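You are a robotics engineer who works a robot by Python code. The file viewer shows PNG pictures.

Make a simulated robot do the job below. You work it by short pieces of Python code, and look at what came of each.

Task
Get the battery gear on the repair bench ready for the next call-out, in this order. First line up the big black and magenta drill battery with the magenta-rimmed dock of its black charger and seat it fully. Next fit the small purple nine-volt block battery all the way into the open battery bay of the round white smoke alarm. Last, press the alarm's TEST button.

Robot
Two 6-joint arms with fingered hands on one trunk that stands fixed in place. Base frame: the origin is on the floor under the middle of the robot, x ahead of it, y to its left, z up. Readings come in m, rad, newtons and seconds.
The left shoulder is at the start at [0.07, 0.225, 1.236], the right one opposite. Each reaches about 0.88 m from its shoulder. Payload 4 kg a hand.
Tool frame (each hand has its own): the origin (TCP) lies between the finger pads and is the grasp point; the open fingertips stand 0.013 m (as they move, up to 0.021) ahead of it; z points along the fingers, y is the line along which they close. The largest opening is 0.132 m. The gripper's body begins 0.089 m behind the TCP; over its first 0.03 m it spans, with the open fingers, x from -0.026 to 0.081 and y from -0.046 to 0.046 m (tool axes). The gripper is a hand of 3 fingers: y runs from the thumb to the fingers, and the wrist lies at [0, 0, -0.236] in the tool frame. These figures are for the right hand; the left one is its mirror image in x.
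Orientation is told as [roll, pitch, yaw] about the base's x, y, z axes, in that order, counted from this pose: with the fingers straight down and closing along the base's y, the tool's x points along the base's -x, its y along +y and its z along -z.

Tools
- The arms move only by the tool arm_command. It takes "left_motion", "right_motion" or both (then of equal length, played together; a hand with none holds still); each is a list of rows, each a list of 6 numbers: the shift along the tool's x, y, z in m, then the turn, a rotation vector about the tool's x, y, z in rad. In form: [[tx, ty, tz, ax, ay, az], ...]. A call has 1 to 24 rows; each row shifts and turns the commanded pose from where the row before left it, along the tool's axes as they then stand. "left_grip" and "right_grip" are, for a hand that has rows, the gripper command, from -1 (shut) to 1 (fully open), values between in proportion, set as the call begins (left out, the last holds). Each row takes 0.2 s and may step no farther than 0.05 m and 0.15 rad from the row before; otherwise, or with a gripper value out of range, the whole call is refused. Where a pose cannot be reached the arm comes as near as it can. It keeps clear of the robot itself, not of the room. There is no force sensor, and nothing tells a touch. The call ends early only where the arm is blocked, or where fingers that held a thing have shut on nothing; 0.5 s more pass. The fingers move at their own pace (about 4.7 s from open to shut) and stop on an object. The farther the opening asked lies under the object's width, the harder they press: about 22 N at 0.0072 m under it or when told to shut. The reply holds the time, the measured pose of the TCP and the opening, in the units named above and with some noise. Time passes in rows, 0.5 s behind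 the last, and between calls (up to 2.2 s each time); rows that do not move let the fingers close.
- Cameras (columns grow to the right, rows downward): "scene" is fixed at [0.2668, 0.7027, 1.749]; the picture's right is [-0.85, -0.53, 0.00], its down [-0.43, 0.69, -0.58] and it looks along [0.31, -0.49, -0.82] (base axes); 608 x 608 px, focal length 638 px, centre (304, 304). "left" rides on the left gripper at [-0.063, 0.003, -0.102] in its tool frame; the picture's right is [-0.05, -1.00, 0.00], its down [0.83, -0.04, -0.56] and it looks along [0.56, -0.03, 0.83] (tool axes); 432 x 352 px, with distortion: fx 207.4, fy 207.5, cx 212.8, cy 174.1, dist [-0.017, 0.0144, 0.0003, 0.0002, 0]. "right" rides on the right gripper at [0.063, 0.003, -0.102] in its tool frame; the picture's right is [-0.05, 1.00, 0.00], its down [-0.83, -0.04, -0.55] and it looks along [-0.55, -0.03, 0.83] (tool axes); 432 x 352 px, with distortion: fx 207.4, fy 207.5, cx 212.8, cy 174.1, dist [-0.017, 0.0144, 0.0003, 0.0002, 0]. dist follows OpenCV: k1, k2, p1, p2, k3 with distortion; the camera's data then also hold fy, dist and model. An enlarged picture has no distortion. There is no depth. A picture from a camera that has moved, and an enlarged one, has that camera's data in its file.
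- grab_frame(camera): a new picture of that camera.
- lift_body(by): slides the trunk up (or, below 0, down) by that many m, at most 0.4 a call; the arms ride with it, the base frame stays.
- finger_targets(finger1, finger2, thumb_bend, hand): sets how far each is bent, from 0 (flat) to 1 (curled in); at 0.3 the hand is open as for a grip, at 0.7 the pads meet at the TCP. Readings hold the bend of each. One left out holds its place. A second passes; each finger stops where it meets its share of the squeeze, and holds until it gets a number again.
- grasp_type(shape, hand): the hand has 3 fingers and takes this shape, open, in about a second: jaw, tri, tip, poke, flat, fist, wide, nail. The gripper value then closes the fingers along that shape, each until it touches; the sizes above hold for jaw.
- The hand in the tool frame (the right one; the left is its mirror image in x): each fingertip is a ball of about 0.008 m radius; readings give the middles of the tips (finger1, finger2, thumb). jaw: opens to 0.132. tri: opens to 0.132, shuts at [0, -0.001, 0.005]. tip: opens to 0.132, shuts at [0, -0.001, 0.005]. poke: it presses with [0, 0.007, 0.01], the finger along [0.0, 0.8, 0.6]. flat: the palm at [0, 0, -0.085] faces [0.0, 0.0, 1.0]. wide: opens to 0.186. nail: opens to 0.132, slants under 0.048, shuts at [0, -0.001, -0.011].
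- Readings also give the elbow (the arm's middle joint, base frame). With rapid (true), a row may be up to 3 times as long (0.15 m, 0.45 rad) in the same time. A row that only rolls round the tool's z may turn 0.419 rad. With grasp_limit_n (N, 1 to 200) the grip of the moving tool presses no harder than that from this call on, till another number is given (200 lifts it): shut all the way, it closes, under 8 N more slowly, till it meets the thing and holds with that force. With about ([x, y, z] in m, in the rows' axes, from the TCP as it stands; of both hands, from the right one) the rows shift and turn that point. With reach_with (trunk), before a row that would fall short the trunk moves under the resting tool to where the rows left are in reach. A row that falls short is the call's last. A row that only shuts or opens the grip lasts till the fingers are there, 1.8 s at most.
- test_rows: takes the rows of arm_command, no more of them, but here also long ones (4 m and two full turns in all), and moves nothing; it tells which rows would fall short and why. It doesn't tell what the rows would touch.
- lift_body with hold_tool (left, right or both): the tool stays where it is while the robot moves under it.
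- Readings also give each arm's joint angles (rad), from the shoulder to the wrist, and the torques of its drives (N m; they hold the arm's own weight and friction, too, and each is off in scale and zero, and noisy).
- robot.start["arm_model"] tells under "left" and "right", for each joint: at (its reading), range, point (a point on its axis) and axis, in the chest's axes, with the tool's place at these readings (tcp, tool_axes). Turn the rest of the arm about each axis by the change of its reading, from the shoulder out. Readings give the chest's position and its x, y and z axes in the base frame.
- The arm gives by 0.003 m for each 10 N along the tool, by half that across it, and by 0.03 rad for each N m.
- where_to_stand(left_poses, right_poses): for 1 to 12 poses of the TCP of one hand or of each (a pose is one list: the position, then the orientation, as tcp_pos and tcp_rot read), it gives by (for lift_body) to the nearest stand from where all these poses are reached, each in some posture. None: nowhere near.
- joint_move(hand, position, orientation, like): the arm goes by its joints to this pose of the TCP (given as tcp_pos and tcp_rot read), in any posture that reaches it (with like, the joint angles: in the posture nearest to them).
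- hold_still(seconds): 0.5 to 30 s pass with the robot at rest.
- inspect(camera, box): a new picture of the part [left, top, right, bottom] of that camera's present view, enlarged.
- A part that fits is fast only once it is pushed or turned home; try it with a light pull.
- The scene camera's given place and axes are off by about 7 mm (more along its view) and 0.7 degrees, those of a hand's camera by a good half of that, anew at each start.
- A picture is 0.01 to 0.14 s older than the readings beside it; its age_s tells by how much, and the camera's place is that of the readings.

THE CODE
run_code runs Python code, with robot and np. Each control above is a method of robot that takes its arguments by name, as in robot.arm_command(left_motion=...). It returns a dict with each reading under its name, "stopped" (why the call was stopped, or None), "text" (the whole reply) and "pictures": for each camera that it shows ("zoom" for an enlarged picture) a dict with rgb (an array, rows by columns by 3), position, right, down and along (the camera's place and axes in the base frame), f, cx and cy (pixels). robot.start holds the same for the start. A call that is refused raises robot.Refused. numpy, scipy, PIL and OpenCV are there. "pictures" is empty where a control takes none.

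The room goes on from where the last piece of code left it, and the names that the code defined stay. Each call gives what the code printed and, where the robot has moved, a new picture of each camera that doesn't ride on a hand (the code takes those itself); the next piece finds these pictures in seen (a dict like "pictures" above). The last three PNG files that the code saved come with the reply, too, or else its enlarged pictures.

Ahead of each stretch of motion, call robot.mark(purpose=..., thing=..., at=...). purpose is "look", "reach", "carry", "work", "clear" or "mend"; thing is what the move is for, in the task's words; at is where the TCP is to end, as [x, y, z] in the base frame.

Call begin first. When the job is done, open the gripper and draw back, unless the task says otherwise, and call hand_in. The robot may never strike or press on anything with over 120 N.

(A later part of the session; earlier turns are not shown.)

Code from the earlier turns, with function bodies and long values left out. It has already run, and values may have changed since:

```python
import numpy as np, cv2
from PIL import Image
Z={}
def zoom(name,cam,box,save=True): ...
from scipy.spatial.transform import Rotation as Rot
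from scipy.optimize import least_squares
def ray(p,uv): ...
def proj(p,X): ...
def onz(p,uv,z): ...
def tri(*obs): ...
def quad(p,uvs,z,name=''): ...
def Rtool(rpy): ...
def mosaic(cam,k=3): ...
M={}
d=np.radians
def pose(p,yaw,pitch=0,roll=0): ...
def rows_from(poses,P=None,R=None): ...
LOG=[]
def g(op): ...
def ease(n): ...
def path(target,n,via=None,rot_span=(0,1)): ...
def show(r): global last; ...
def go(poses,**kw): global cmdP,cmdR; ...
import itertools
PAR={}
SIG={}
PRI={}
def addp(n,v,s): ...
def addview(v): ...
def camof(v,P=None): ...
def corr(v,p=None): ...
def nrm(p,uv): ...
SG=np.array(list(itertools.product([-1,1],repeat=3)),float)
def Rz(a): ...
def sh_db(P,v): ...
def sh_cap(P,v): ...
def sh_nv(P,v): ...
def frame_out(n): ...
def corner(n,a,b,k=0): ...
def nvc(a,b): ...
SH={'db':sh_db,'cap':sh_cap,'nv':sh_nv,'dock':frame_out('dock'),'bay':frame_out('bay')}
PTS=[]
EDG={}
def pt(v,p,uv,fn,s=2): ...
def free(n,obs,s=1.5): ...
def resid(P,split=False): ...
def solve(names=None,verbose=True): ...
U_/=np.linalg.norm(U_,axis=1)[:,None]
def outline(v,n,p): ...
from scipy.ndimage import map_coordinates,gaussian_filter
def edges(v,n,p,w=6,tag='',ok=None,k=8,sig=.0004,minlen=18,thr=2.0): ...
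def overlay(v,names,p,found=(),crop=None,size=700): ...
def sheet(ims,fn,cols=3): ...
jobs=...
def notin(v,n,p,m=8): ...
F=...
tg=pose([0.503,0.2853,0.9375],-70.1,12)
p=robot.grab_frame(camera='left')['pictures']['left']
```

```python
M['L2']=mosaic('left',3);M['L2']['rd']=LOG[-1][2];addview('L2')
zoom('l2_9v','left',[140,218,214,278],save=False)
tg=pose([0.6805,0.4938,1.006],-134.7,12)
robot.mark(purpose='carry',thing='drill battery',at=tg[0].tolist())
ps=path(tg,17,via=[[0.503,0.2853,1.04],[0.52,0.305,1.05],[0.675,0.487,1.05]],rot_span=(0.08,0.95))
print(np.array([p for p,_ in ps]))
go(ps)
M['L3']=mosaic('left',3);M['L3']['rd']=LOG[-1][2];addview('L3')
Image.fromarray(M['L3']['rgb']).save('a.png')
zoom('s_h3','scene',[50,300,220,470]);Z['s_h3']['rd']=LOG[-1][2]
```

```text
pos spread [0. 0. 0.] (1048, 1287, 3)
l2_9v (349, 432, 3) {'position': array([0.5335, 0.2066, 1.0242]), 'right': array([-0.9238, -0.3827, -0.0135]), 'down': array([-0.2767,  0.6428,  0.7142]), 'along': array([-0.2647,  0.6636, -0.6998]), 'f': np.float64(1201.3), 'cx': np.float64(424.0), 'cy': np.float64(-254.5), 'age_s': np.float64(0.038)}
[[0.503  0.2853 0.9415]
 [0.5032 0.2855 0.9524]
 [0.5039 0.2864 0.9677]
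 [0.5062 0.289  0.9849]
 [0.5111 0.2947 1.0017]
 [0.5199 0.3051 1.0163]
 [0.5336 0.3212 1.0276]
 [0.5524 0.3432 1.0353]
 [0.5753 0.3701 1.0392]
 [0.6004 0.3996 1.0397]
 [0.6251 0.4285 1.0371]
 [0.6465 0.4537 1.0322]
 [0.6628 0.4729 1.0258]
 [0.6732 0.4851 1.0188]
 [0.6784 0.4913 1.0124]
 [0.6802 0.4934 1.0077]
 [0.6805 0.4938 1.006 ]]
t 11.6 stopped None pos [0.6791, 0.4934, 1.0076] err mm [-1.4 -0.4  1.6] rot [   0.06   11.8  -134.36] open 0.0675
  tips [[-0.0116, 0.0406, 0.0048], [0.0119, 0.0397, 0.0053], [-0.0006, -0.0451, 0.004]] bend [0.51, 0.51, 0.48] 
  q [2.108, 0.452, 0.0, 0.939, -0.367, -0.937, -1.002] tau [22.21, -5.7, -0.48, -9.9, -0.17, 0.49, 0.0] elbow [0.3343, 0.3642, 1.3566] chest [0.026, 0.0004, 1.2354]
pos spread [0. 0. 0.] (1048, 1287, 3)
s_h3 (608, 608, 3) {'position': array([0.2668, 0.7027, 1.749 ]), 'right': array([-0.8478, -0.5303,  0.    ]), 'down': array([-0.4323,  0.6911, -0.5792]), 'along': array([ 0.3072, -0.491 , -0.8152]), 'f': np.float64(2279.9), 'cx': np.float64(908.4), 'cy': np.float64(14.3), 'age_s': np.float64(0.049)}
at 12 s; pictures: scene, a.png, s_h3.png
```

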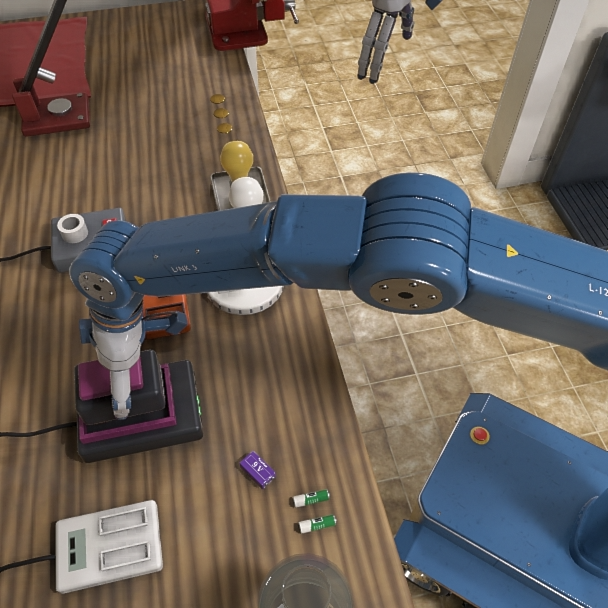

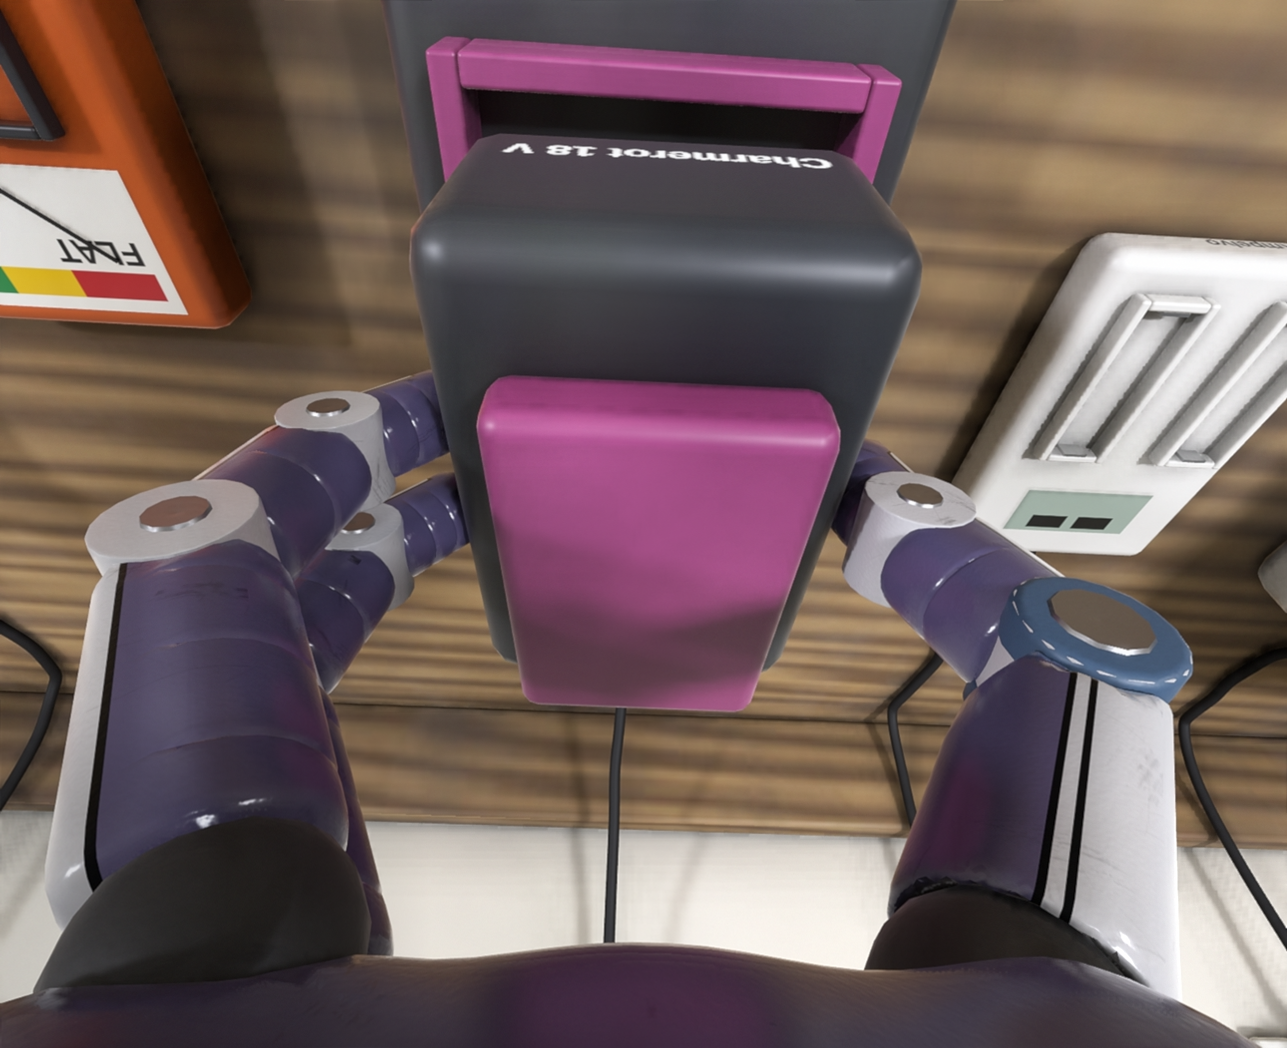

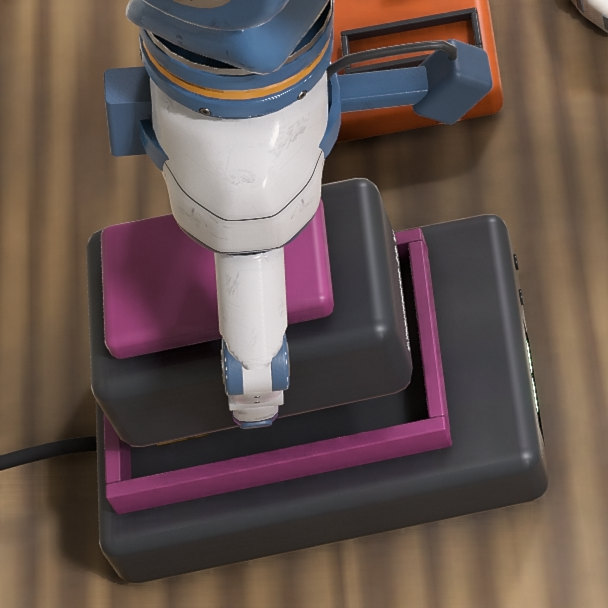

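```python
def TR(rd): return np.array(rd['left_tcp_pos']),Rtool(rd['left_tcp_rot'])
for i,(a,b) in enumerate([((187,315),(351,999)),((120,170),(429,987)),((167,301),(360,992)),((1028,490),(257,1591)),((1153,496),(260,1710)),((1122,534),(206,1721)),((1003,527),(205,1601))]):
    free('f%d'%i,[('L3',M['L3'],a),('S0',M['S0'],b)])
pt('L3',M['L3'],(463,88),corner('dock',-1,-1),2);pt('L3',M['L3'],(863,113),corner('dock',-1,1),2)
addp('ring',[.035,-.14],.05)
def ring(rd,k):
    T,R=TR(rd);return lambda P:T+R@np.array([P['ring'][0]*np.cos(k*np.pi/3),P['ring'][0]*np.sin(k*np.pi/3),P['ring'][1]])
for n,uv,k in [('s_hand',(358.5,59),0),('s_hand',(271,97),1),('s_hand1',(330.5,143.5),0),('s_hand1',(236,100),1),('s_hand1',(434,119),-1),('s_g1',(317,51),0),('s_g1',(412,24),-1),('s_h3',(205,111),-1),('s_h3',(302,97),-2)]:
    pt('S0',Z[n],uv,ring(Z[n]['rd'],k),2)
addp('db3',[.679,.495,.968,0,0,d(45.5)],[.02,.02,.02,.1,.1,.1])
addp('db2',[0,0,0],[.0005,.0005,.005])
def dbpose(P,v):
    if v[1:] in('0','1'):return np.r_[P['db'][:2],P['tz'][0]],Rz(P['db'][2])
    if v[1:]=='2':return np.r_[P['db'][:2]+P['db2'][:2],P['tz'][0]],Rz(P['db'][2]+P['db2'][2])
    q=P['db'+v[1:]];return q[:3],Rot.from_euler('xyz',q[3:]).as_matrix()
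def sh_db(P,v):
    s=P['dbs'];c,R=dbpose(P,v);return c+(SG*(s[:3]/2-s[3])+[0,0,s[2]/2])@R.T,s[3]
def sh_cap(P,v):
    s=P['cap'];c,R=dbpose(P,v);return c+(SG*(s[:3]/2-s[3])+[s[4],0,P['dbs'][2]+s[2]/2-.002])@R.T,s[3]
SH.update(db=sh_db,cap=sh_cap);PAR['dbs'][2]+=.002
M['S3']=Z['s_h3']
EDG.pop(('L0','db',''))
for w in (12,6,4):
    F=[]
    F.append(edges('L3','cap',M['L3'],w)+edges('L3','db',M['L3'],w,ok=lambda c,n:c[1]<630)+edges('L3','dock',M['L3'],w,ok=lambda c,n:c[1]<170,k=20))
    F.append(edges('S3','cap',Z['s_h3'],min(w,6),ok=lambda c,n:c[0]<160 or (c[1]>300 and c[0]<215) or (c[0]>292 and c[1]>215),k=12)+edges('S3','db',Z['s_h3'],min(w,6),ok=lambda c,n:(c[0]<225 and c[1]>235) or (c[0]>285 and c[1]>390) or (c[0]>330 and c[1]<225),k=16))
    F.append(edges('L2','cap',M['L2'],w)+edges('L2','db',M['L2'],w,ok=lambda c,n:180<c[1]<630))
    F.append(edges('L2','nv',Z['l2_9v'],min(w,6)))
    solve(verbose=w==4)
sheet([overlay('L3',['db','cap','dock'],M['L3'],F[0]),overlay('S3',['db','cap','dock'],Z['s_h3'],F[1]),overlay('L2',['db','cap'],M['L2'],F[2]),overlay('L2',['nv'],Z['l2_9v'],F[3])],'a.png',2)
print('offset',PAR['dock'][:3]-PAR['db3'][:3],np.degrees(PAR['db3'][3:]),np.degrees(PAR['dock'][3]))
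```

```text
cS [-0.002   0.0061 -0.0135  0.0009  0.0103 -0.0033] sd [0.0018 0.0024 0.0021 0.0019 0.0019 0.0023]
cL [-0.0014  0.     -0.0005  0.0048 -0.0086  0.0084] sd [0.0004 0.0017 0.0022 0.0013 0.002  0.0022]
vL0 [ 0.0001 -0.0002 -0.      0.0012 -0.0002  0.0002] sd [0.0003 0.0003 0.0003 0.0009 0.0009 0.0009]
vL1 [-0.0002 -0.0003 -0.0002  0.0001 -0.0006 -0.0002] sd [0.0002 0.0002 0.0002 0.0008 0.0008 0.0009]
tz [0.8959] sd [0.0028]
db [0.5013 0.2858 1.9099] sd [0.0004 0.0007 0.003 ]
dbs [0.1066 0.0717 0.0498 0.0051] sd [0.0004 0.0003 0.0003 0.0005]
cap [0.0799 0.0522 0.017  0.0064 0.0048] sd [0.0003 0.0002 0.0004 0.0004 0.0001]
nv [0.4799 0.4681 2.9289] sd [0.0005 0.0009 0.0069]
nvs [0.0453 0.0258 0.0167] sd [0.0002 0.0003 0.0002]
dock [0.6813 0.496  0.9508 0.7829] sd [0.0006 0.0005 0.0028 0.003 ]
docks [0.1156 0.0797 0.0059 0.0154] sd [0.0004 0.0004 0.0002 0.0006]
bay [0.7062 0.2252 0.9267 2.3546] sd [0.0004 0.0005 0.0029 0.0059]
bays [0.051  0.03   0.0037 0.0105] sd [0.0004 0.0003 0.02   0.0009]
led [0.7017 0.1648 0.9161] sd [0.0006 0.0006 0.003 ]
sc1 [0.0071 0.1418 0.2611] sd [0.0027 0.0024 0.0054]
sc2 [ 0.0064 -0.1396  0.2619] sd [0.0031 0.0038 0.0064]
sc3 [ 0.2263 -0.1396  0.2551] sd [0.0025 0.0036 0.0066]
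sc4 [-0.2145  0.1455  0.2968] sd [0.0408 0.0042 0.0427]
red [ 0.2218 -0.091   0.2658] sd [0.0027 0.0039 0.0074]
vL2 [-0.      0.0006  0.     -0.0014  0.0001  0.0002] sd [0.0002 0.0003 0.0002 0.0008 0.0008 0.0009]
vL3 [ 0.0002 -0.0001  0.0002  0.0001  0.0003  0.0003] sd [0.0003 0.0003 0.0003 0.001  0.0009 0.0009]
f0 [0.7873 0.4048 0.9199] sd [0.0022 0.0007 0.0038]
f1 [0.7588 0.3771 0.9188] sd [0.0035 0.0016 0.0055]
f2 [0.7855 0.3994 0.9215] sd [0.0023 0.0008 0.0039]
f3 [0.6213 0.6543 0.9159] sd [0.0011 0.001  0.003 ]
f4 [0.5862 0.6896 0.9163] sd [0.0011 0.0011 0.0029]
f5 [0.6012 0.7045 0.9175] sd [0.0012 0.0011 0.0029]
f6 [0.6364 0.6691 0.9163] sd [0.0011 0.001  0.003 ]
ring [ 0.0299 -0.1517] sd [0.0004 0.0027]
db3 [ 0.6801  0.4962  0.9649  0.0148 -0.0014  0.7864] sd [0.0006 0.0005 0.0028 0.0053 0.003  0.0036]
db2 [ 0.0004 -0.0008 -0.0002] sd [0.0002 0.0003 0.0025]
pts [0.3 0.4 0.3 0.6 0.6 0.3 0.5 0.6 0.8 0.8 0.7 0.7 2.3 1.3 0.6 0.9 0.7 0.5 0.4 0.6 0.9 0.9 1.5 0.  0.  0.4 0.3 0.6 0.1 0.2 0.3 0.5 0.1 0.1 0.1 0.1 0.2
 0.4 0.2 0.5 0.3 0.9 0.5 0.6 0.2 0.2 0.4 0.4 0.3 0.3 1.3 0.3 1.  3.9 3.  4.6 2.8 2.6 4.7 5.  5.1]
{('S0', 'db', ''): (41, 0.16), ('S0', 'cap', ''): (32, 0.1), ('L0', 'cap', ''): (32, 0.05), ('L1', 'db', ''): (39, 0.12), ('L1', 'cap', ''): (32, 0.05), ('S0', 'nv', ''): (36, 0.12), ('L1', 'nv', ''): (28, 0.14), ('S0', 'dock', ''): (38, 0.03), ('L3', 'cap', ''): (33, 0.09), ('L3', 'db', ''): (24, 0.18), ('L3', 'dock', ''): (32, 0.04), ('S3', 'cap', ''): (32, 0.09), ('S3', 'db', ''): (53, 0.29), ('L2', 'cap', ''): (38, 0.1), ('L2', 'db', ''): (27, 0.2), ('L2', 'nv', ''): (48, 0.12)}
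offset [ 0.0012 -0.0002 -0.0141] [ 0.8457 -0.0786 45.0587] 44.858390377980335
at 12 s; pictures: a.png
```

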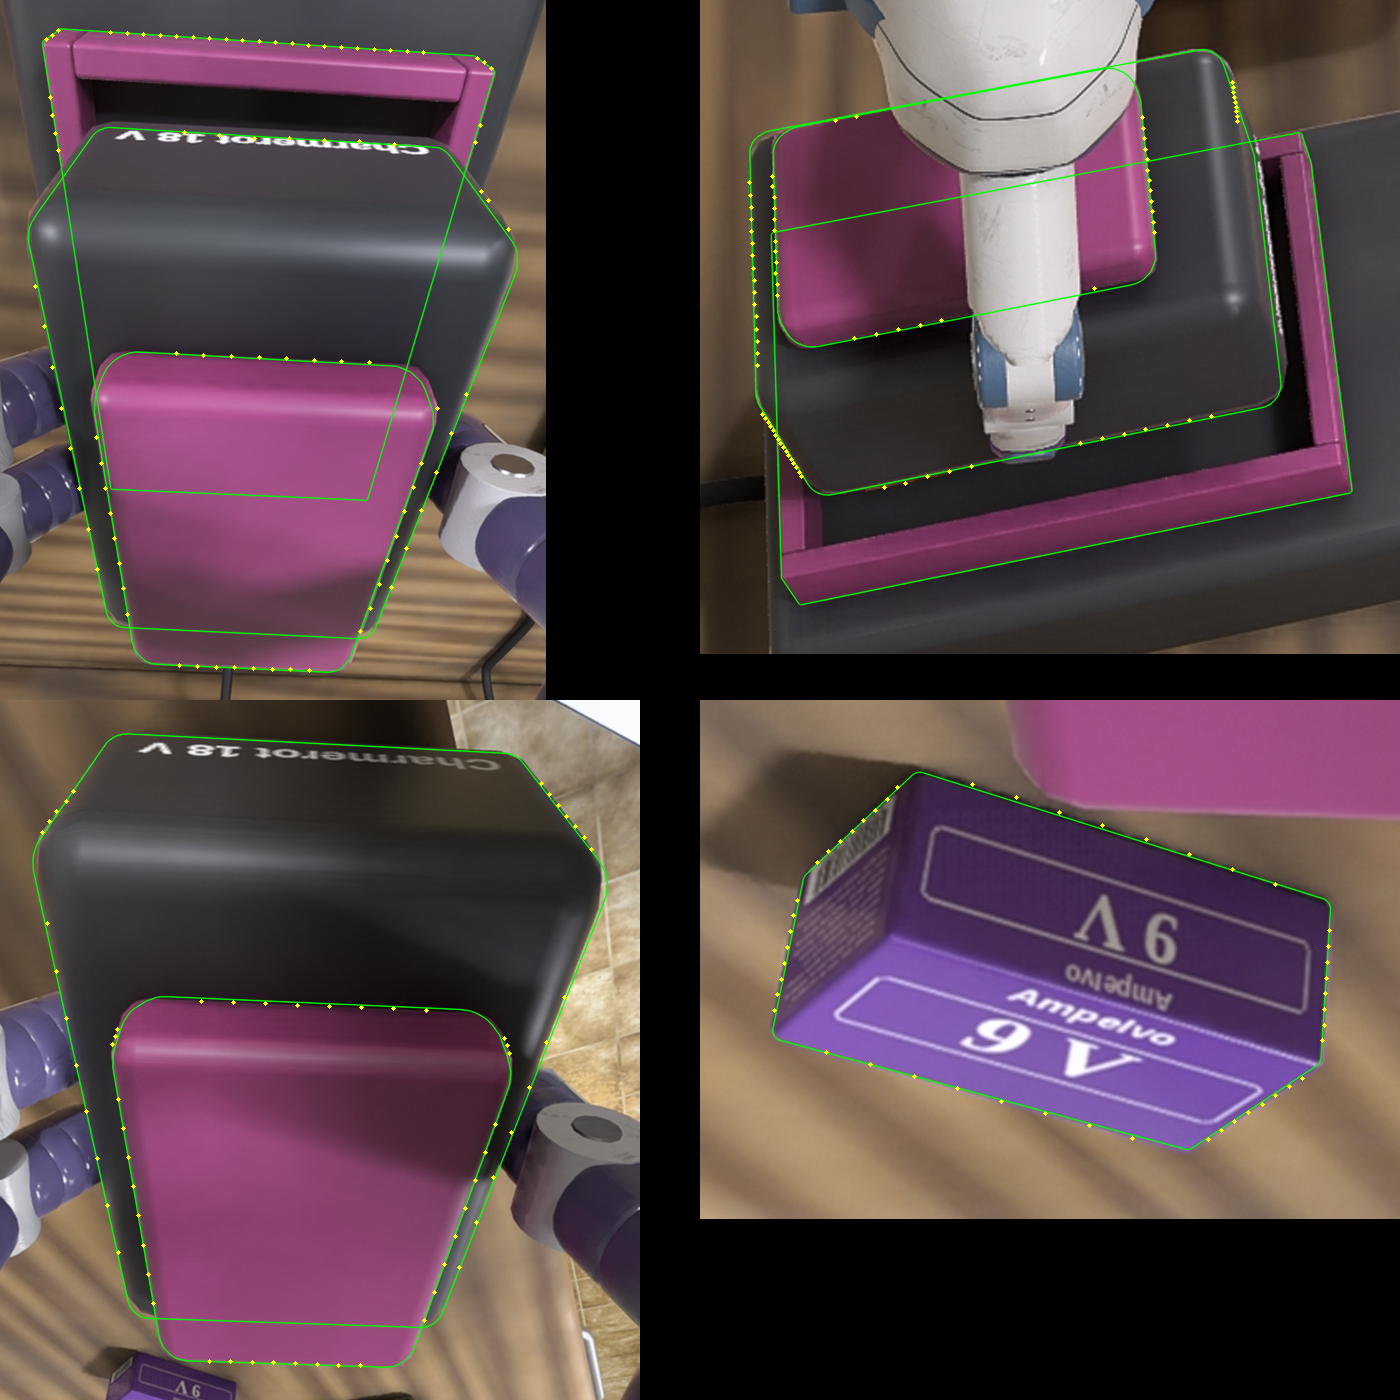

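```python
tg=pose([0.6813,0.4934,0.9695],-134.8,12)
robot.mark(purpose='work',thing='drill battery',at=[0.6813,0.4934,0.977])
ps=[pose([0.6813,0.4934,z],-134.8,12) for z in (1.003,0.998,0.992,0.986,0.981,0.977,0.974,0.9715,0.9695)]
go(ps)
M['L4']=mosaic('left',2);M['L4']['rd']=LOG[-1][2];addview('L4')
Image.fromarray(M['L4']['rgb']).save('a.png')
zoom('s_h4','scene',[55,310,225,480]);Z['s_h4']['rd']=LOG[-1][2]
```

```text
t 13.7 stopped None pos [0.6814, 0.4945, 0.977] err mm [0.1 1.1 7.5] rot [   0.46   12.32 -134.59] open 0.0673
  tips [[-0.0116, 0.0406, 0.0048], [0.0119, 0.0397, 0.0053], [-0.0006, -0.0451, 0.004]] bend [0.51, 0.51, 0.48] 
  q [2.04, 0.45, 0.0, 0.922, -0.337, -0.88, -1.018] tau [15.32, -4.53, -0.41, -6.02, 0.11, 0.66, 0.0] elbow [0.3438, 0.3624, 1.3425] chest [0.0231, -0.0, 1.2351]
pos spread [0. 0. 0.] (698, 859, 3)
s_h4 (608, 608, 3) {'position': array([0.2668, 0.7027, 1.749 ]), 'right': array([-0.8478, -0.5303,  0.    ]), 'down': array([-0.4323,  0.6911, -0.5792]), 'along': array([ 0.3072, -0.491 , -0.8152]), 'f': np.float64(2279.9), 'cx': np.float64(890.5), 'cy': np.float64(-21.5), 'age_s': np.float64(0.091)}
at 14 s; pictures: scene, a.png, s_h4.png
```

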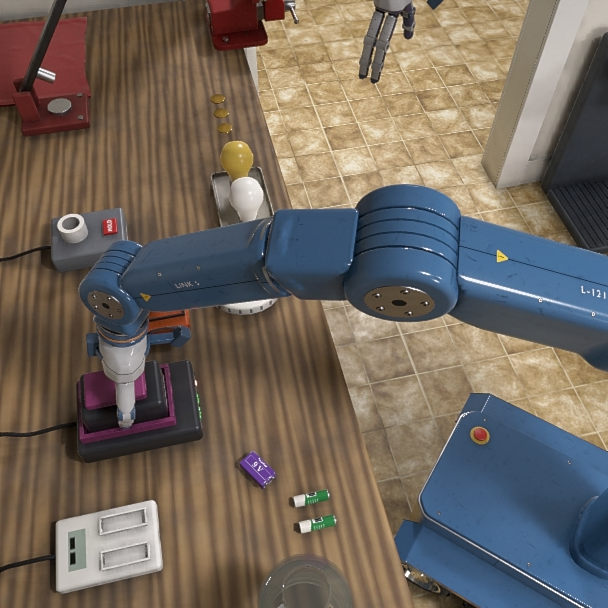

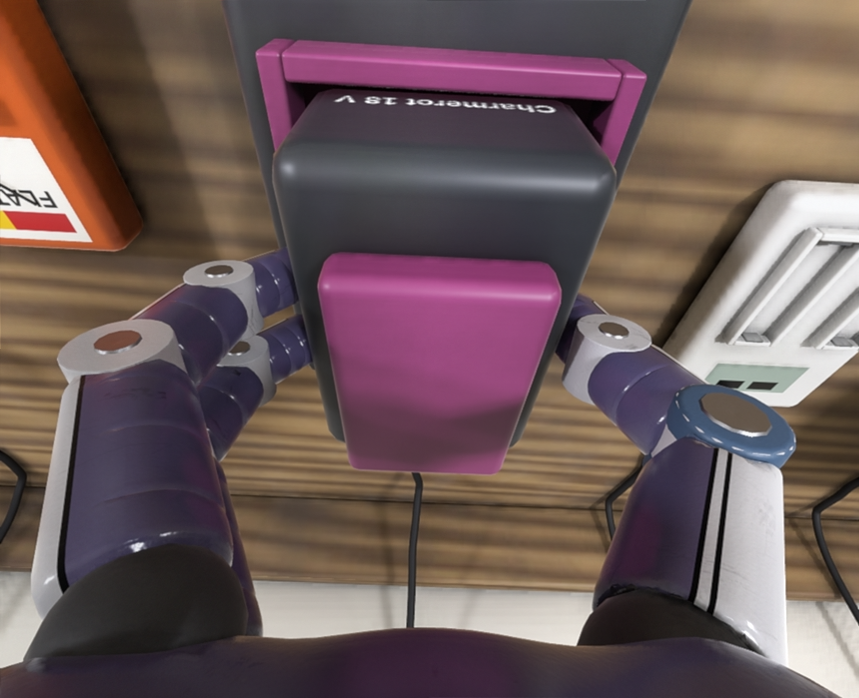

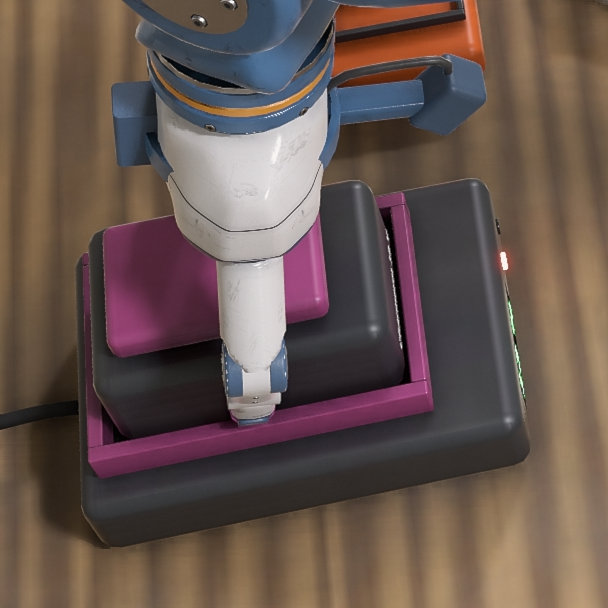

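```python
robot.mark(purpose='work',thing='drill battery',at=[0.6813,0.4934,0.977])
go([pose([0.6813,0.4934,z],-134.8,12) for z in (0.967,0.965)])
go([pose([0.6813,0.4934,z],-134.8,12) for z in (0.970,0.975,0.978,0.980)])
zoom('s_h5','scene',[55,310,225,480]);Z['s_h5']['rd']=LOG[-1][2]
M['L5']=mosaic('left',2);M['L5']['rd']=LOG[-1][2]
Image.fromarray(M['L5']['rgb']).save('a.png')
def shift(a,b,box):
    x0,y0,x1,y1=box;f=lambda p:cv2.cvtColor(p['rgb'],cv2.COLOR_RGB2GRAY).astype(np.float32)
    A=f(a)[y0:y1,x0:x1];W=np.array([[1,0,x0],[0,1,y0]],np.float32)
    m=cv2.matchTemplate(f(b),A,cv2.TM_CCOEFF_NORMED);_,_,_,loc=cv2.minMaxLoc(m);W[:,2]=loc
    cc,W=cv2.findTransformECC(A,f(b),W,cv2.MOTION_TRANSLATION);return W[:,2]-[x0,y0],round(cc,3)
print('battery px',shift(Z['s_h4'],Z['s_h5'],[100,300,200,380]),'charger px',shift(Z['s_h4'],Z['s_h5'],[400,385,540,480]))
```

```text
t 14.4 stopped None pos [0.6815, 0.4943, 0.9766] err mm [ 0.2  0.9 11.6] rot [   0.63   12.49 -134.59] open 0.0672
  tips [[-0.0116, 0.0406, 0.0048], [0.0119, 0.0397, 0.0053], [-0.0006, -0.0451, 0.004]] bend [0.51, 0.51, 0.48] 
  q [2.035, 0.45, 0.0, 0.918, -0.335, -0.876, -1.016] tau [12.29, -4.14, -0.51, -2.85, 0.42, 0.18, -0.02] elbow [0.3425, 0.3609, 1.3406] chest [0.021, -0.0013, 1.2362]
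t 16.0 stopped None pos [0.6803, 0.4933, 0.9806] err mm [-1.  -0.1  0.6] rot [   0.34   11.75 -134.82] open 0.0673
  tips [[-0.0116, 0.0406, 0.0048], [0.0119, 0.0397, 0.0053], [-0.0006, -0.0451, 0.004]] bend [0.51, 0.51, 0.48] 
  q [2.056, 0.452, 0.0, 0.934, -0.344, -0.892, -1.014] tau [22.22, -4.91, -0.42, -10.26, -0.11, 0.5, -0.04] elbow [0.34, 0.3649, 1.3465] chest [0.0256, 0.002, 1.2359]
s_h5 (608, 608, 3) {'position': array([0.2668, 0.7027, 1.749 ]), 'right': array([-0.8478, -0.5303,  0.    ]), 'down': array([-0.4323,  0.6911, -0.5792]), 'along': array([ 0.3072, -0.491 , -0.8152]), 'f': np.float64(2279.9), 'cx': np.float64(890.5), 'cy': np.float64(-21.5), 'age_s': np.float64(0.068)}
pos spread [0. 0. 0.] (698, 859, 3)
battery px (array([-0.4025, -3.1808]), 0.998) charger px (array([-0.1669, -0.1617]), 0.998)
at 16 s; pictures: scene, s_h5.png, a.png
```

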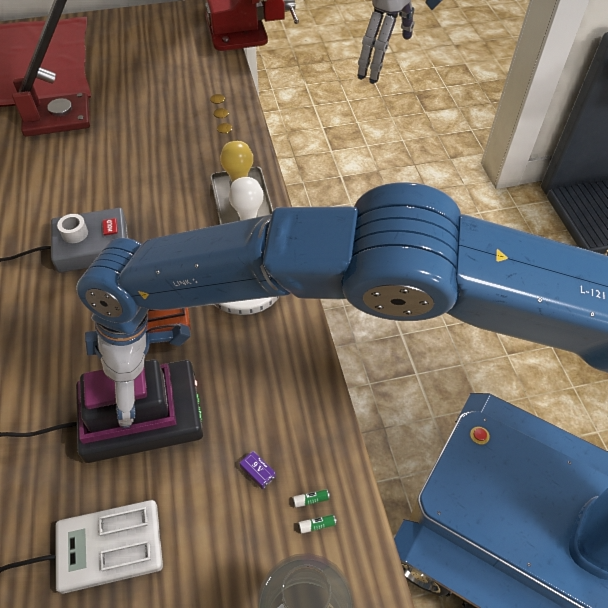

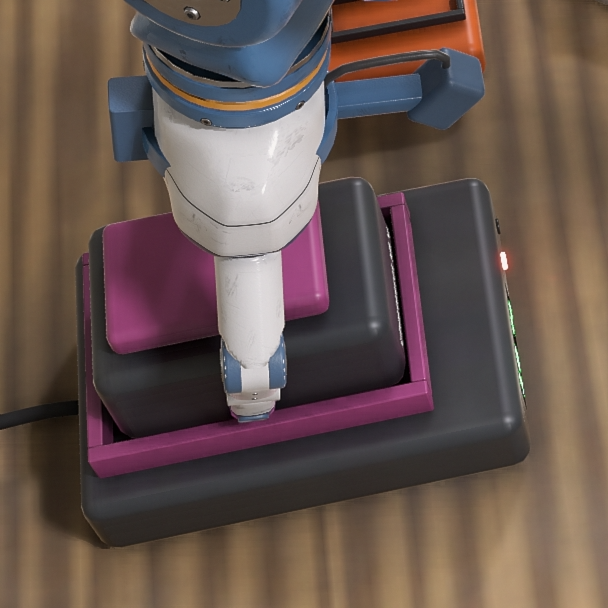

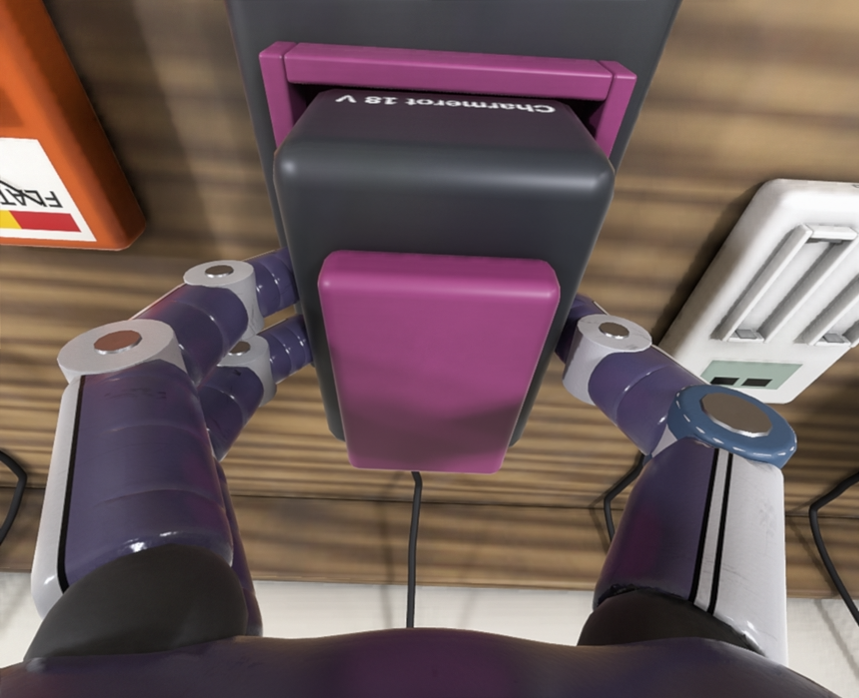

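```python
addp('ringph',[0.],.2)
PTS[:]=PTS[:-9]
def ring(rd,k):
    T,R=TR(rd);return lambda P:T+R@np.array([P['ring'][0]*np.cos(k*np.pi/3+P['ringph'][0]),P['ring'][0]*np.sin(k*np.pi/3+P['ringph'][0]),P['ring'][1]])
for n,uv,k in [('s_hand',(358.5,59),0),('s_hand',(271,97),1),('s_hand1',(330.5,143.5),0),('s_hand1',(236,100),1),('s_hand1',(434,119),-1),('s_g1',(317,51),0),('s_g1',(412,24),-1),('s_h3',(205,111),-1),('s_h3',(302,97),-2),('s_h4',(210,128),-1),('s_h4',(306,112),-2)]:
    pt('S0',Z[n],uv,ring(Z[n]['rd'],k),2)
M['S4']=Z['s_h4']
addp('db4',[.682,.497,.935,0,0,d(45)],[.02,.02,.02,.1,.1,.1])
SIG['cap'][3]=.0003;PRI['cap'][3]=.0035
for w in (8,4):
    F=[]
    F.append(edges('L4','cap',M['L4'],w)+edges('L4','db',M['L4'],w,ok=lambda c,n:120<c[1]<420)+edges('L4','dock',M['L4'],w,ok=lambda c,n:c[1]<140,k=20))
    F.append(edges('S4','cap',Z['s_h4'],min(w,6),ok=lambda c,n:c[0]<160 or (c[1]>300 and c[0]<215) or (c[0]>292 and c[1]>225),k=12)+edges('S4','db',Z['s_h4'],min(w,6),ok=lambda c,n:(c[0]<125 and c[1]>235) or (c[0]>330 and c[1]<225),k=16))
    edges('L3','db',M['L3'],5,ok=lambda c,n:180<c[1]<630)
    solve(verbose=w==4)
print('floor',PAR['dock'][2]-PAR['docks'][3],'battery bottom',PAR['db4'][2])
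print(proj(corr('S0',Z['s_dock']),corner('dock',1,-1,1)(PAR)),'seen (81,197)')
p=zoom('s_disp','scene',[170,365,230,425],save=False)
# rectify the charger's front face
q=corr('S0',p);R=Rz(PAR['dock'][3])
ims=[]
for off in (-0.0925,):
    u=np.linspace(-.06,.06,900);z=np.linspace(.945,.88,490)
    X=PAR['dock'][:3]*[1,1,0]+off*R[:,0]-u[None,:,None]*R[:,1]+z[:,None,None]*np.array([0,0,1.])
    uv=proj(q,X.reshape(-1,3)).reshape(len(z),len(u),2).astype(np.float32)
    ims.append(cv2.remap(p['rgb'],uv[...,0],uv[...,1],cv2.INTER_CUBIC))
Image.fromarray(np.vstack(ims)).save('b.png')
sheet([overlay('L4',['db','cap','dock'],M['L4'],F[0]),overlay('S4',['db','cap','dock'],Z['s_h4'],F[1])],'a.png',2)
```

```text
cS [ 0.002   0.008  -0.0205  0.0053  0.008  -0.005 ] sd [0.0017 0.0024 0.0017 0.0019 0.0018 0.0021]
cL [-0.0003  0.0019 -0.0041  0.0026 -0.0063  0.0063] sd [0.0003 0.0016 0.0022 0.0013 0.0019 0.002 ]
vL0 [-0.0001 -0.0001 -0.0002  0.0008 -0.0012  0.0003] sd [0.0003 0.0003 0.0003 0.0009 0.0009 0.0009]
vL1 [ 0.0001 -0.0003 -0.0002  0.0006 -0.      0.0004] sd [0.0002 0.0002 0.0002 0.0008 0.0008 0.0009]
tz [0.8989] sd [0.0027]
db [0.4997 0.2846 1.9127] sd [0.0003 0.0007 0.0029]
dbs [0.1081 0.0723 0.0506 0.0064] sd [0.0003 0.0003 0.0003 0.0005]
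cap [0.0798 0.052  0.0155 0.0046 0.0049] sd [0.0002 0.0002 0.0003 0.0002 0.0001]
nv [0.4776 0.4678 2.9291] sd [0.0005 0.0008 0.0045]
nvs [0.0455 0.0258 0.0169] sd [0.0002 0.0002 0.0002]
dock [0.6797 0.4964 0.9545 0.787 ] sd [0.0006 0.0005 0.0027 0.0027]
docks [0.1161 0.08   0.0059 0.0156] sd [0.0004 0.0003 0.0002 0.0006]
bay [0.7058 0.2242 0.9305 2.3571] sd [0.0004 0.0004 0.0028 0.0058]
bays [0.0511 0.03   0.0037 0.0103] sd [0.0004 0.0003 0.02   0.0009]
led [0.7014 0.1637 0.9203] sd [0.0005 0.0006 0.0029]
sc1 [0.0074 0.1397 0.2693] sd [0.0025 0.0023 0.0052]
sc2 [ 0.0074 -0.1412  0.2709] sd [0.0029 0.0037 0.0062]
sc3 [ 0.227  -0.1406  0.2647] sd [0.0024 0.0034 0.0064]
sc4 [-0.2019  0.1435  0.3175] sd [0.0389 0.0041 0.0406]
red [ 0.2224 -0.0922  0.275 ] sd [0.0025 0.0038 0.0073]
vL2 [ 0.0003  0.0004  0.0003 -0.0009  0.0008 -0.0001] sd [0.0002 0.0003 0.0002 0.0008 0.0008 0.0009]
vL3 [ 0.0002 -0.0003  0.0002  0.0002  0.0006 -0.0004] sd [0.0002 0.0002 0.0002 0.0009 0.0009 0.0009]
f0 [0.7864 0.4053 0.9234] sd [0.0022 0.0007 0.0038]
f1 [0.7581 0.3774 0.9219] sd [0.0034 0.0016 0.0054]
f2 [0.7847 0.3998 0.9248] sd [0.0023 0.0008 0.0038]
f3 [0.6189 0.655  0.9192] sd [0.001  0.0009 0.0029]
f4 [0.5835 0.6903 0.9196] sd [0.0011 0.001  0.0028]
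f5 [0.5985 0.7053 0.9208] sd [0.0011 0.001  0.0028]
f6 [0.6339 0.6699 0.9197] sd [0.0011 0.0009 0.0028]
ring [ 0.0298 -0.1544] sd [0.0003 0.0026]
db3 [ 0.6784  0.4968  0.9681  0.0185 -0.0046  0.7916] sd [0.0006 0.0005 0.0027 0.0055 0.0032 0.0033]
db2 [ 0.0005 -0.0008  0.0006] sd [0.0002 0.0003 0.0024]
vL4 [-0.0004  0.0003 -0.     -0.0006 -0.0006  0.0002] sd [0.0002 0.0002 0.0002 0.0009 0.0009 0.001 ]
ringph [-0.1195] sd [0.0127]
db4 [0.68   0.4955 0.9385 0.0034 0.0067 0.7822] sd [0.0007 0.0005 0.0027 0.0063 0.0039 0.0033]
pts [0.5 0.3 0.5 0.8 0.8 0.5 0.6 0.7 0.6 0.8 1.6 0.4 3.  1.1 0.6 0.9 0.8 0.5 0.4 0.6 0.9 0.9 1.5 0.2 0.4 0.3 0.5 0.6 0.1 0.2 0.2 0.3 0.1 0.2 0.1 0.1 0.2
 0.3 0.1 0.3 0.  0.1 0.6 0.7 0.3 0.3 0.3 0.4 0.2 0.2 1.7 0.5 1.9 2.4 0.1 0.3 0.7 0.8 1.6 0.2 1.1 1.6 3.1]
{('S0', 'db', ''): (41, 0.17), ('S0', 'cap', ''): (32, 0.13), ('L0', 'cap', ''): (32, 0.1), ('L1', 'db', ''): (39, 0.21), ('L1', 'cap', ''): (32, 0.07), ('S0', 'nv', ''): (36, 0.1), ('L1', 'nv', ''): (28, 0.11), ('S0', 'dock', ''): (38, 0.04), ('L3', 'cap', ''): (33, 0.12), ('L3', 'db', ''): (20, 0.22), ('L3', 'dock', ''): (32, 0.03), ('S3', 'cap', ''): (32, 0.09), ('S3', 'db', ''): (53, 0.28), ('L2', 'cap', ''): (38, 0.1), ('L2', 'db', ''): (27, 0.25), ('L2', 'nv', ''): (48, 0.11), ('L4', 'cap', ''): (38, 0.1), ('L4', 'db', ''): (16, 0.11), ('L4', 'dock', ''): (32, 0.07), ('S4', 'cap', ''): (31, 0.15), ('S4', 'db', ''): (21, 0.11)}
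floor 0.9388461869539311 battery bottom 0.9385475774785412
[[ 81.6254 197.5724]] seen (81,197)
s_disp (608, 608, 3) {'position': array([0.2668, 0.7027, 1.749 ]), 'right': array([-0.8478, -0.5303,  0.    ]), 'down': array([-0.4323,  0.6911, -0.5792]), 'along': array([ 0.3072, -0.491 , -0.8152]), 'f': np.float64(6459.8), 'cx': np.float64(1357.9), 'cy': np.float64(-618.1), 'age_s': np.float64(0.068)}
at 16 s; pictures: b.png, a.png
```

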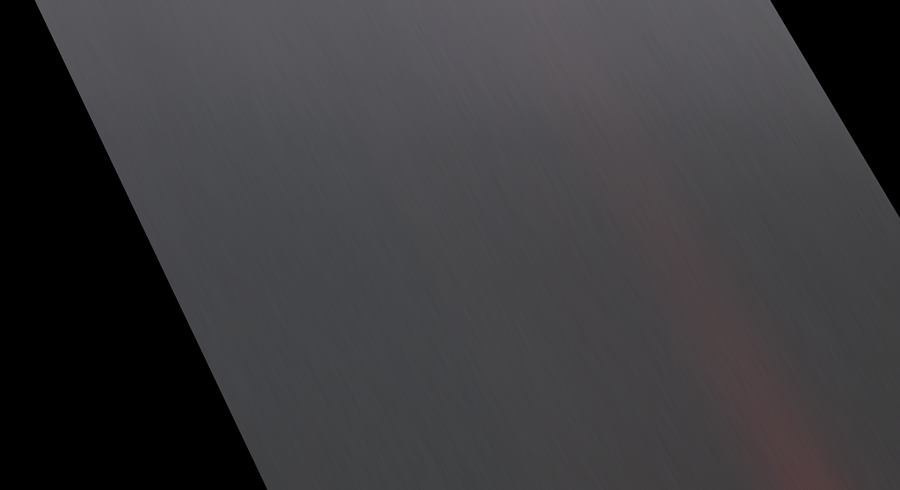

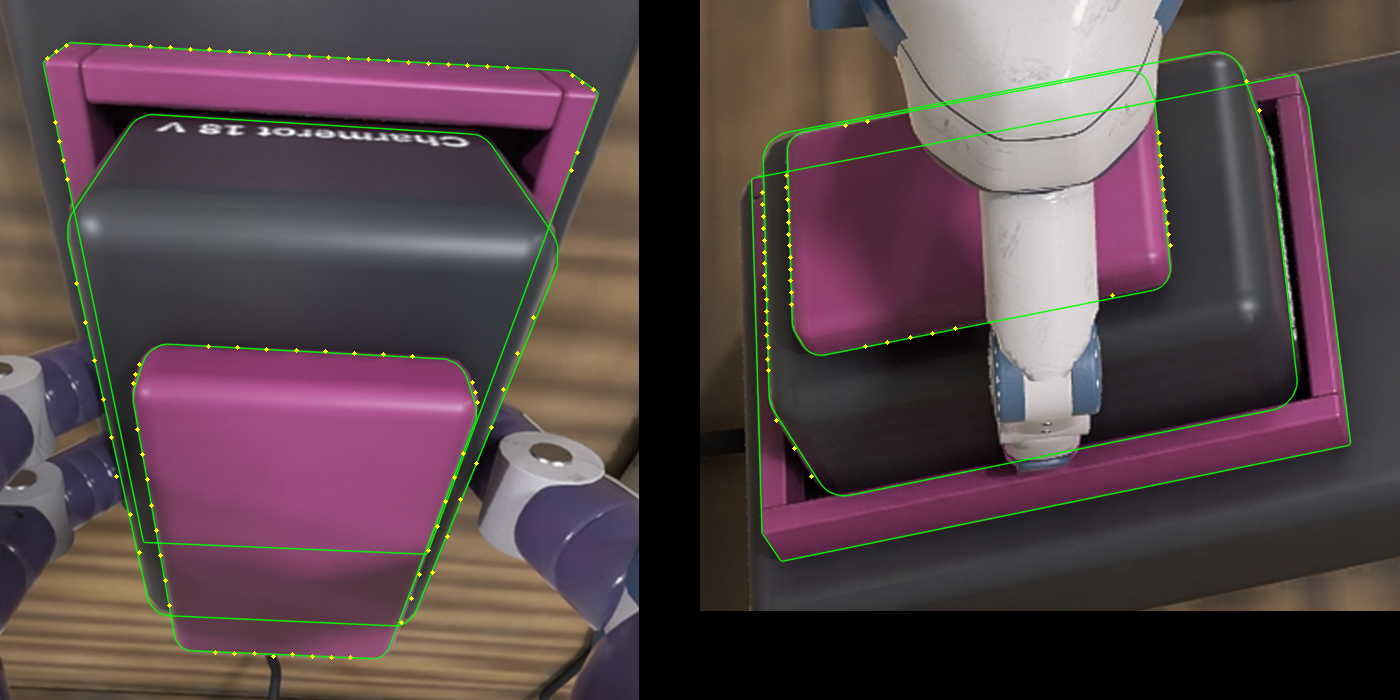

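```python
robot.mark(purpose='work',thing='drill battery',at=[0.6813,0.4934,0.977])
go([pose([0.6811,0.4937,z],-134.8,12) for z in (0.977,0.972,0.967,0.962,0.959)])
zoom('s_h6','scene',[55,310,225,480],save=False)
print('battery px',shift(Z['s_h4'],Z['s_h6'],[100,300,200,380]),'charger px',shift(Z['s_h4'],Z['s_h6'],[400,385,540,480]))
robot.mark(purpose='clear',thing='drill battery',at=[0.6811,0.4937,0.976])
go([pose([0.6811,0.4937,z],-134.8,12) for z in (0.967,0.975)])
go([pose([0.6811,0.4937,0.975],-134.8,12)],left_grip=g(0.098))
zoom('s_h7','scene',[55,310,225,480]);Z['s_h7']['rd']=LOG[-1][2]
print('battery px',shift(Z['s_h4'],Z['s_h7'],[100,300,200,380]),'charger px',shift(Z['s_h4'],Z['s_h7'],[400,385,540,480]))
def tipsof(rd):
    T,R=TR(rd);return T+np.array(rd['left_fingertips'])@R.T
ims=[]
for v,p in [('L0',M['L0']),('L1',M['L1']),('S0',Z['s_hand']),('S0',Z['s_hand1'])]:
    for t in tipsof(p['rd']):
        SH['tmp']=lambda P,v,t=t:(t[None],.008)
        ims.append(overlay(v,['tmp'],p,size=330))
sheet(ims,'a.png',6)
```

```text
t 17.3 stopped None pos [0.6801, 0.4937, 0.9762] err mm [-1.   0.  17.2] rot [   0.74   12.89 -134.65] open 0.0672
  tips [[-0.0116, 0.0406, 0.0048], [0.0119, 0.0397, 0.0053], [-0.0006, -0.0451, 0.004]] bend [0.51, 0.51, 0.48] 
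  q [2.035, 0.452, 0.0, 0.925, -0.339, -0.862, -1.014] tau [8.57, -2.77, -0.39, 1.15, 0.24, -0.47, 0.01] elbow [0.3397, 0.3671, 1.3391] chest [0.0193, -0.0011, 1.2362]
s_h6 (608, 608, 3) {'position': array([0.2668, 0.7027, 1.749 ]), 'right': array([-0.8478, -0.5303,  0.    ]), 'down': array([-0.4323,  0.6911, -0.5792]), 'along': array([ 0.3072, -0.491 , -0.8152]), 'f': np.float64(2279.9), 'cx': np.float64(890.5), 'cy': np.float64(-21.5), 'age_s': np.float64(0.057)}
battery px (array([0.7642, 0.1067]), 0.997) charger px (array([-0.3715, -0.2158]), 0.997)
t 18.0 stopped None pos [0.6795, 0.4944, 0.9779] err mm [-1.6  0.7  2.9] rot [   0.52   11.86 -134.7 ] open 0.0673
  tips [[-0.0116, 0.0406, 0.0048], [0.0119, 0.0397, 0.0053], [-0.0006, -0.0451, 0.004]] bend [0.51, 0.51, 0.48] 
  q [2.054, 0.456, 0.0, 0.937, -0.342, -0.881, -1.016] tau [20.37, -4.16, -0.4, -8.21, -0.17, 0.14, -0.02] elbow [0.3413, 0.3684, 1.3445] chest [0.0256, 0.0008, 1.2367]
t 20.2 stopped None pos [0.6797, 0.4942, 0.9772] err mm [-1.4  0.5  2.2] rot [   0.17   11.86 -134.87] open 0.0987
  tips [[-0.0119, 0.0566, 0.0056], [0.0121, 0.0573, 0.0058], [-0.0003, -0.0579, 0.0037]] bend [0.4, 0.4, 0.41] 
  q [2.039, 0.45, 0.0, 0.915, -0.337, -0.895, -1.025] tau [18.78, -4.63, -0.32, -7.18, -0.01, 0.15, -0.03] elbow [0.3438, 0.3663, 1.342] chest [0.0235, -0.0006, 1.2356]
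s_h7 (608, 608, 3) {'position': array([0.2668, 0.7027, 1.749 ]), 'right': array([-0.8478, -0.5303,  0.    ]), 'down': array([-0.4323,  0.6911, -0.5792]), 'along': array([ 0.3072, -0.491 , -0.8152]), 'f': np.float64(2279.9), 'cx': np.float64(890.5), 'cy': np.float64(-21.5), 'age_s': np.float64(0.036)}
battery px (array([1.5171, 3.4687]), 0.992) charger px (array([-0.3664, -0.0514]), 0.995)
at 20 s; pictures: scene, s_h7.png, a.png
```

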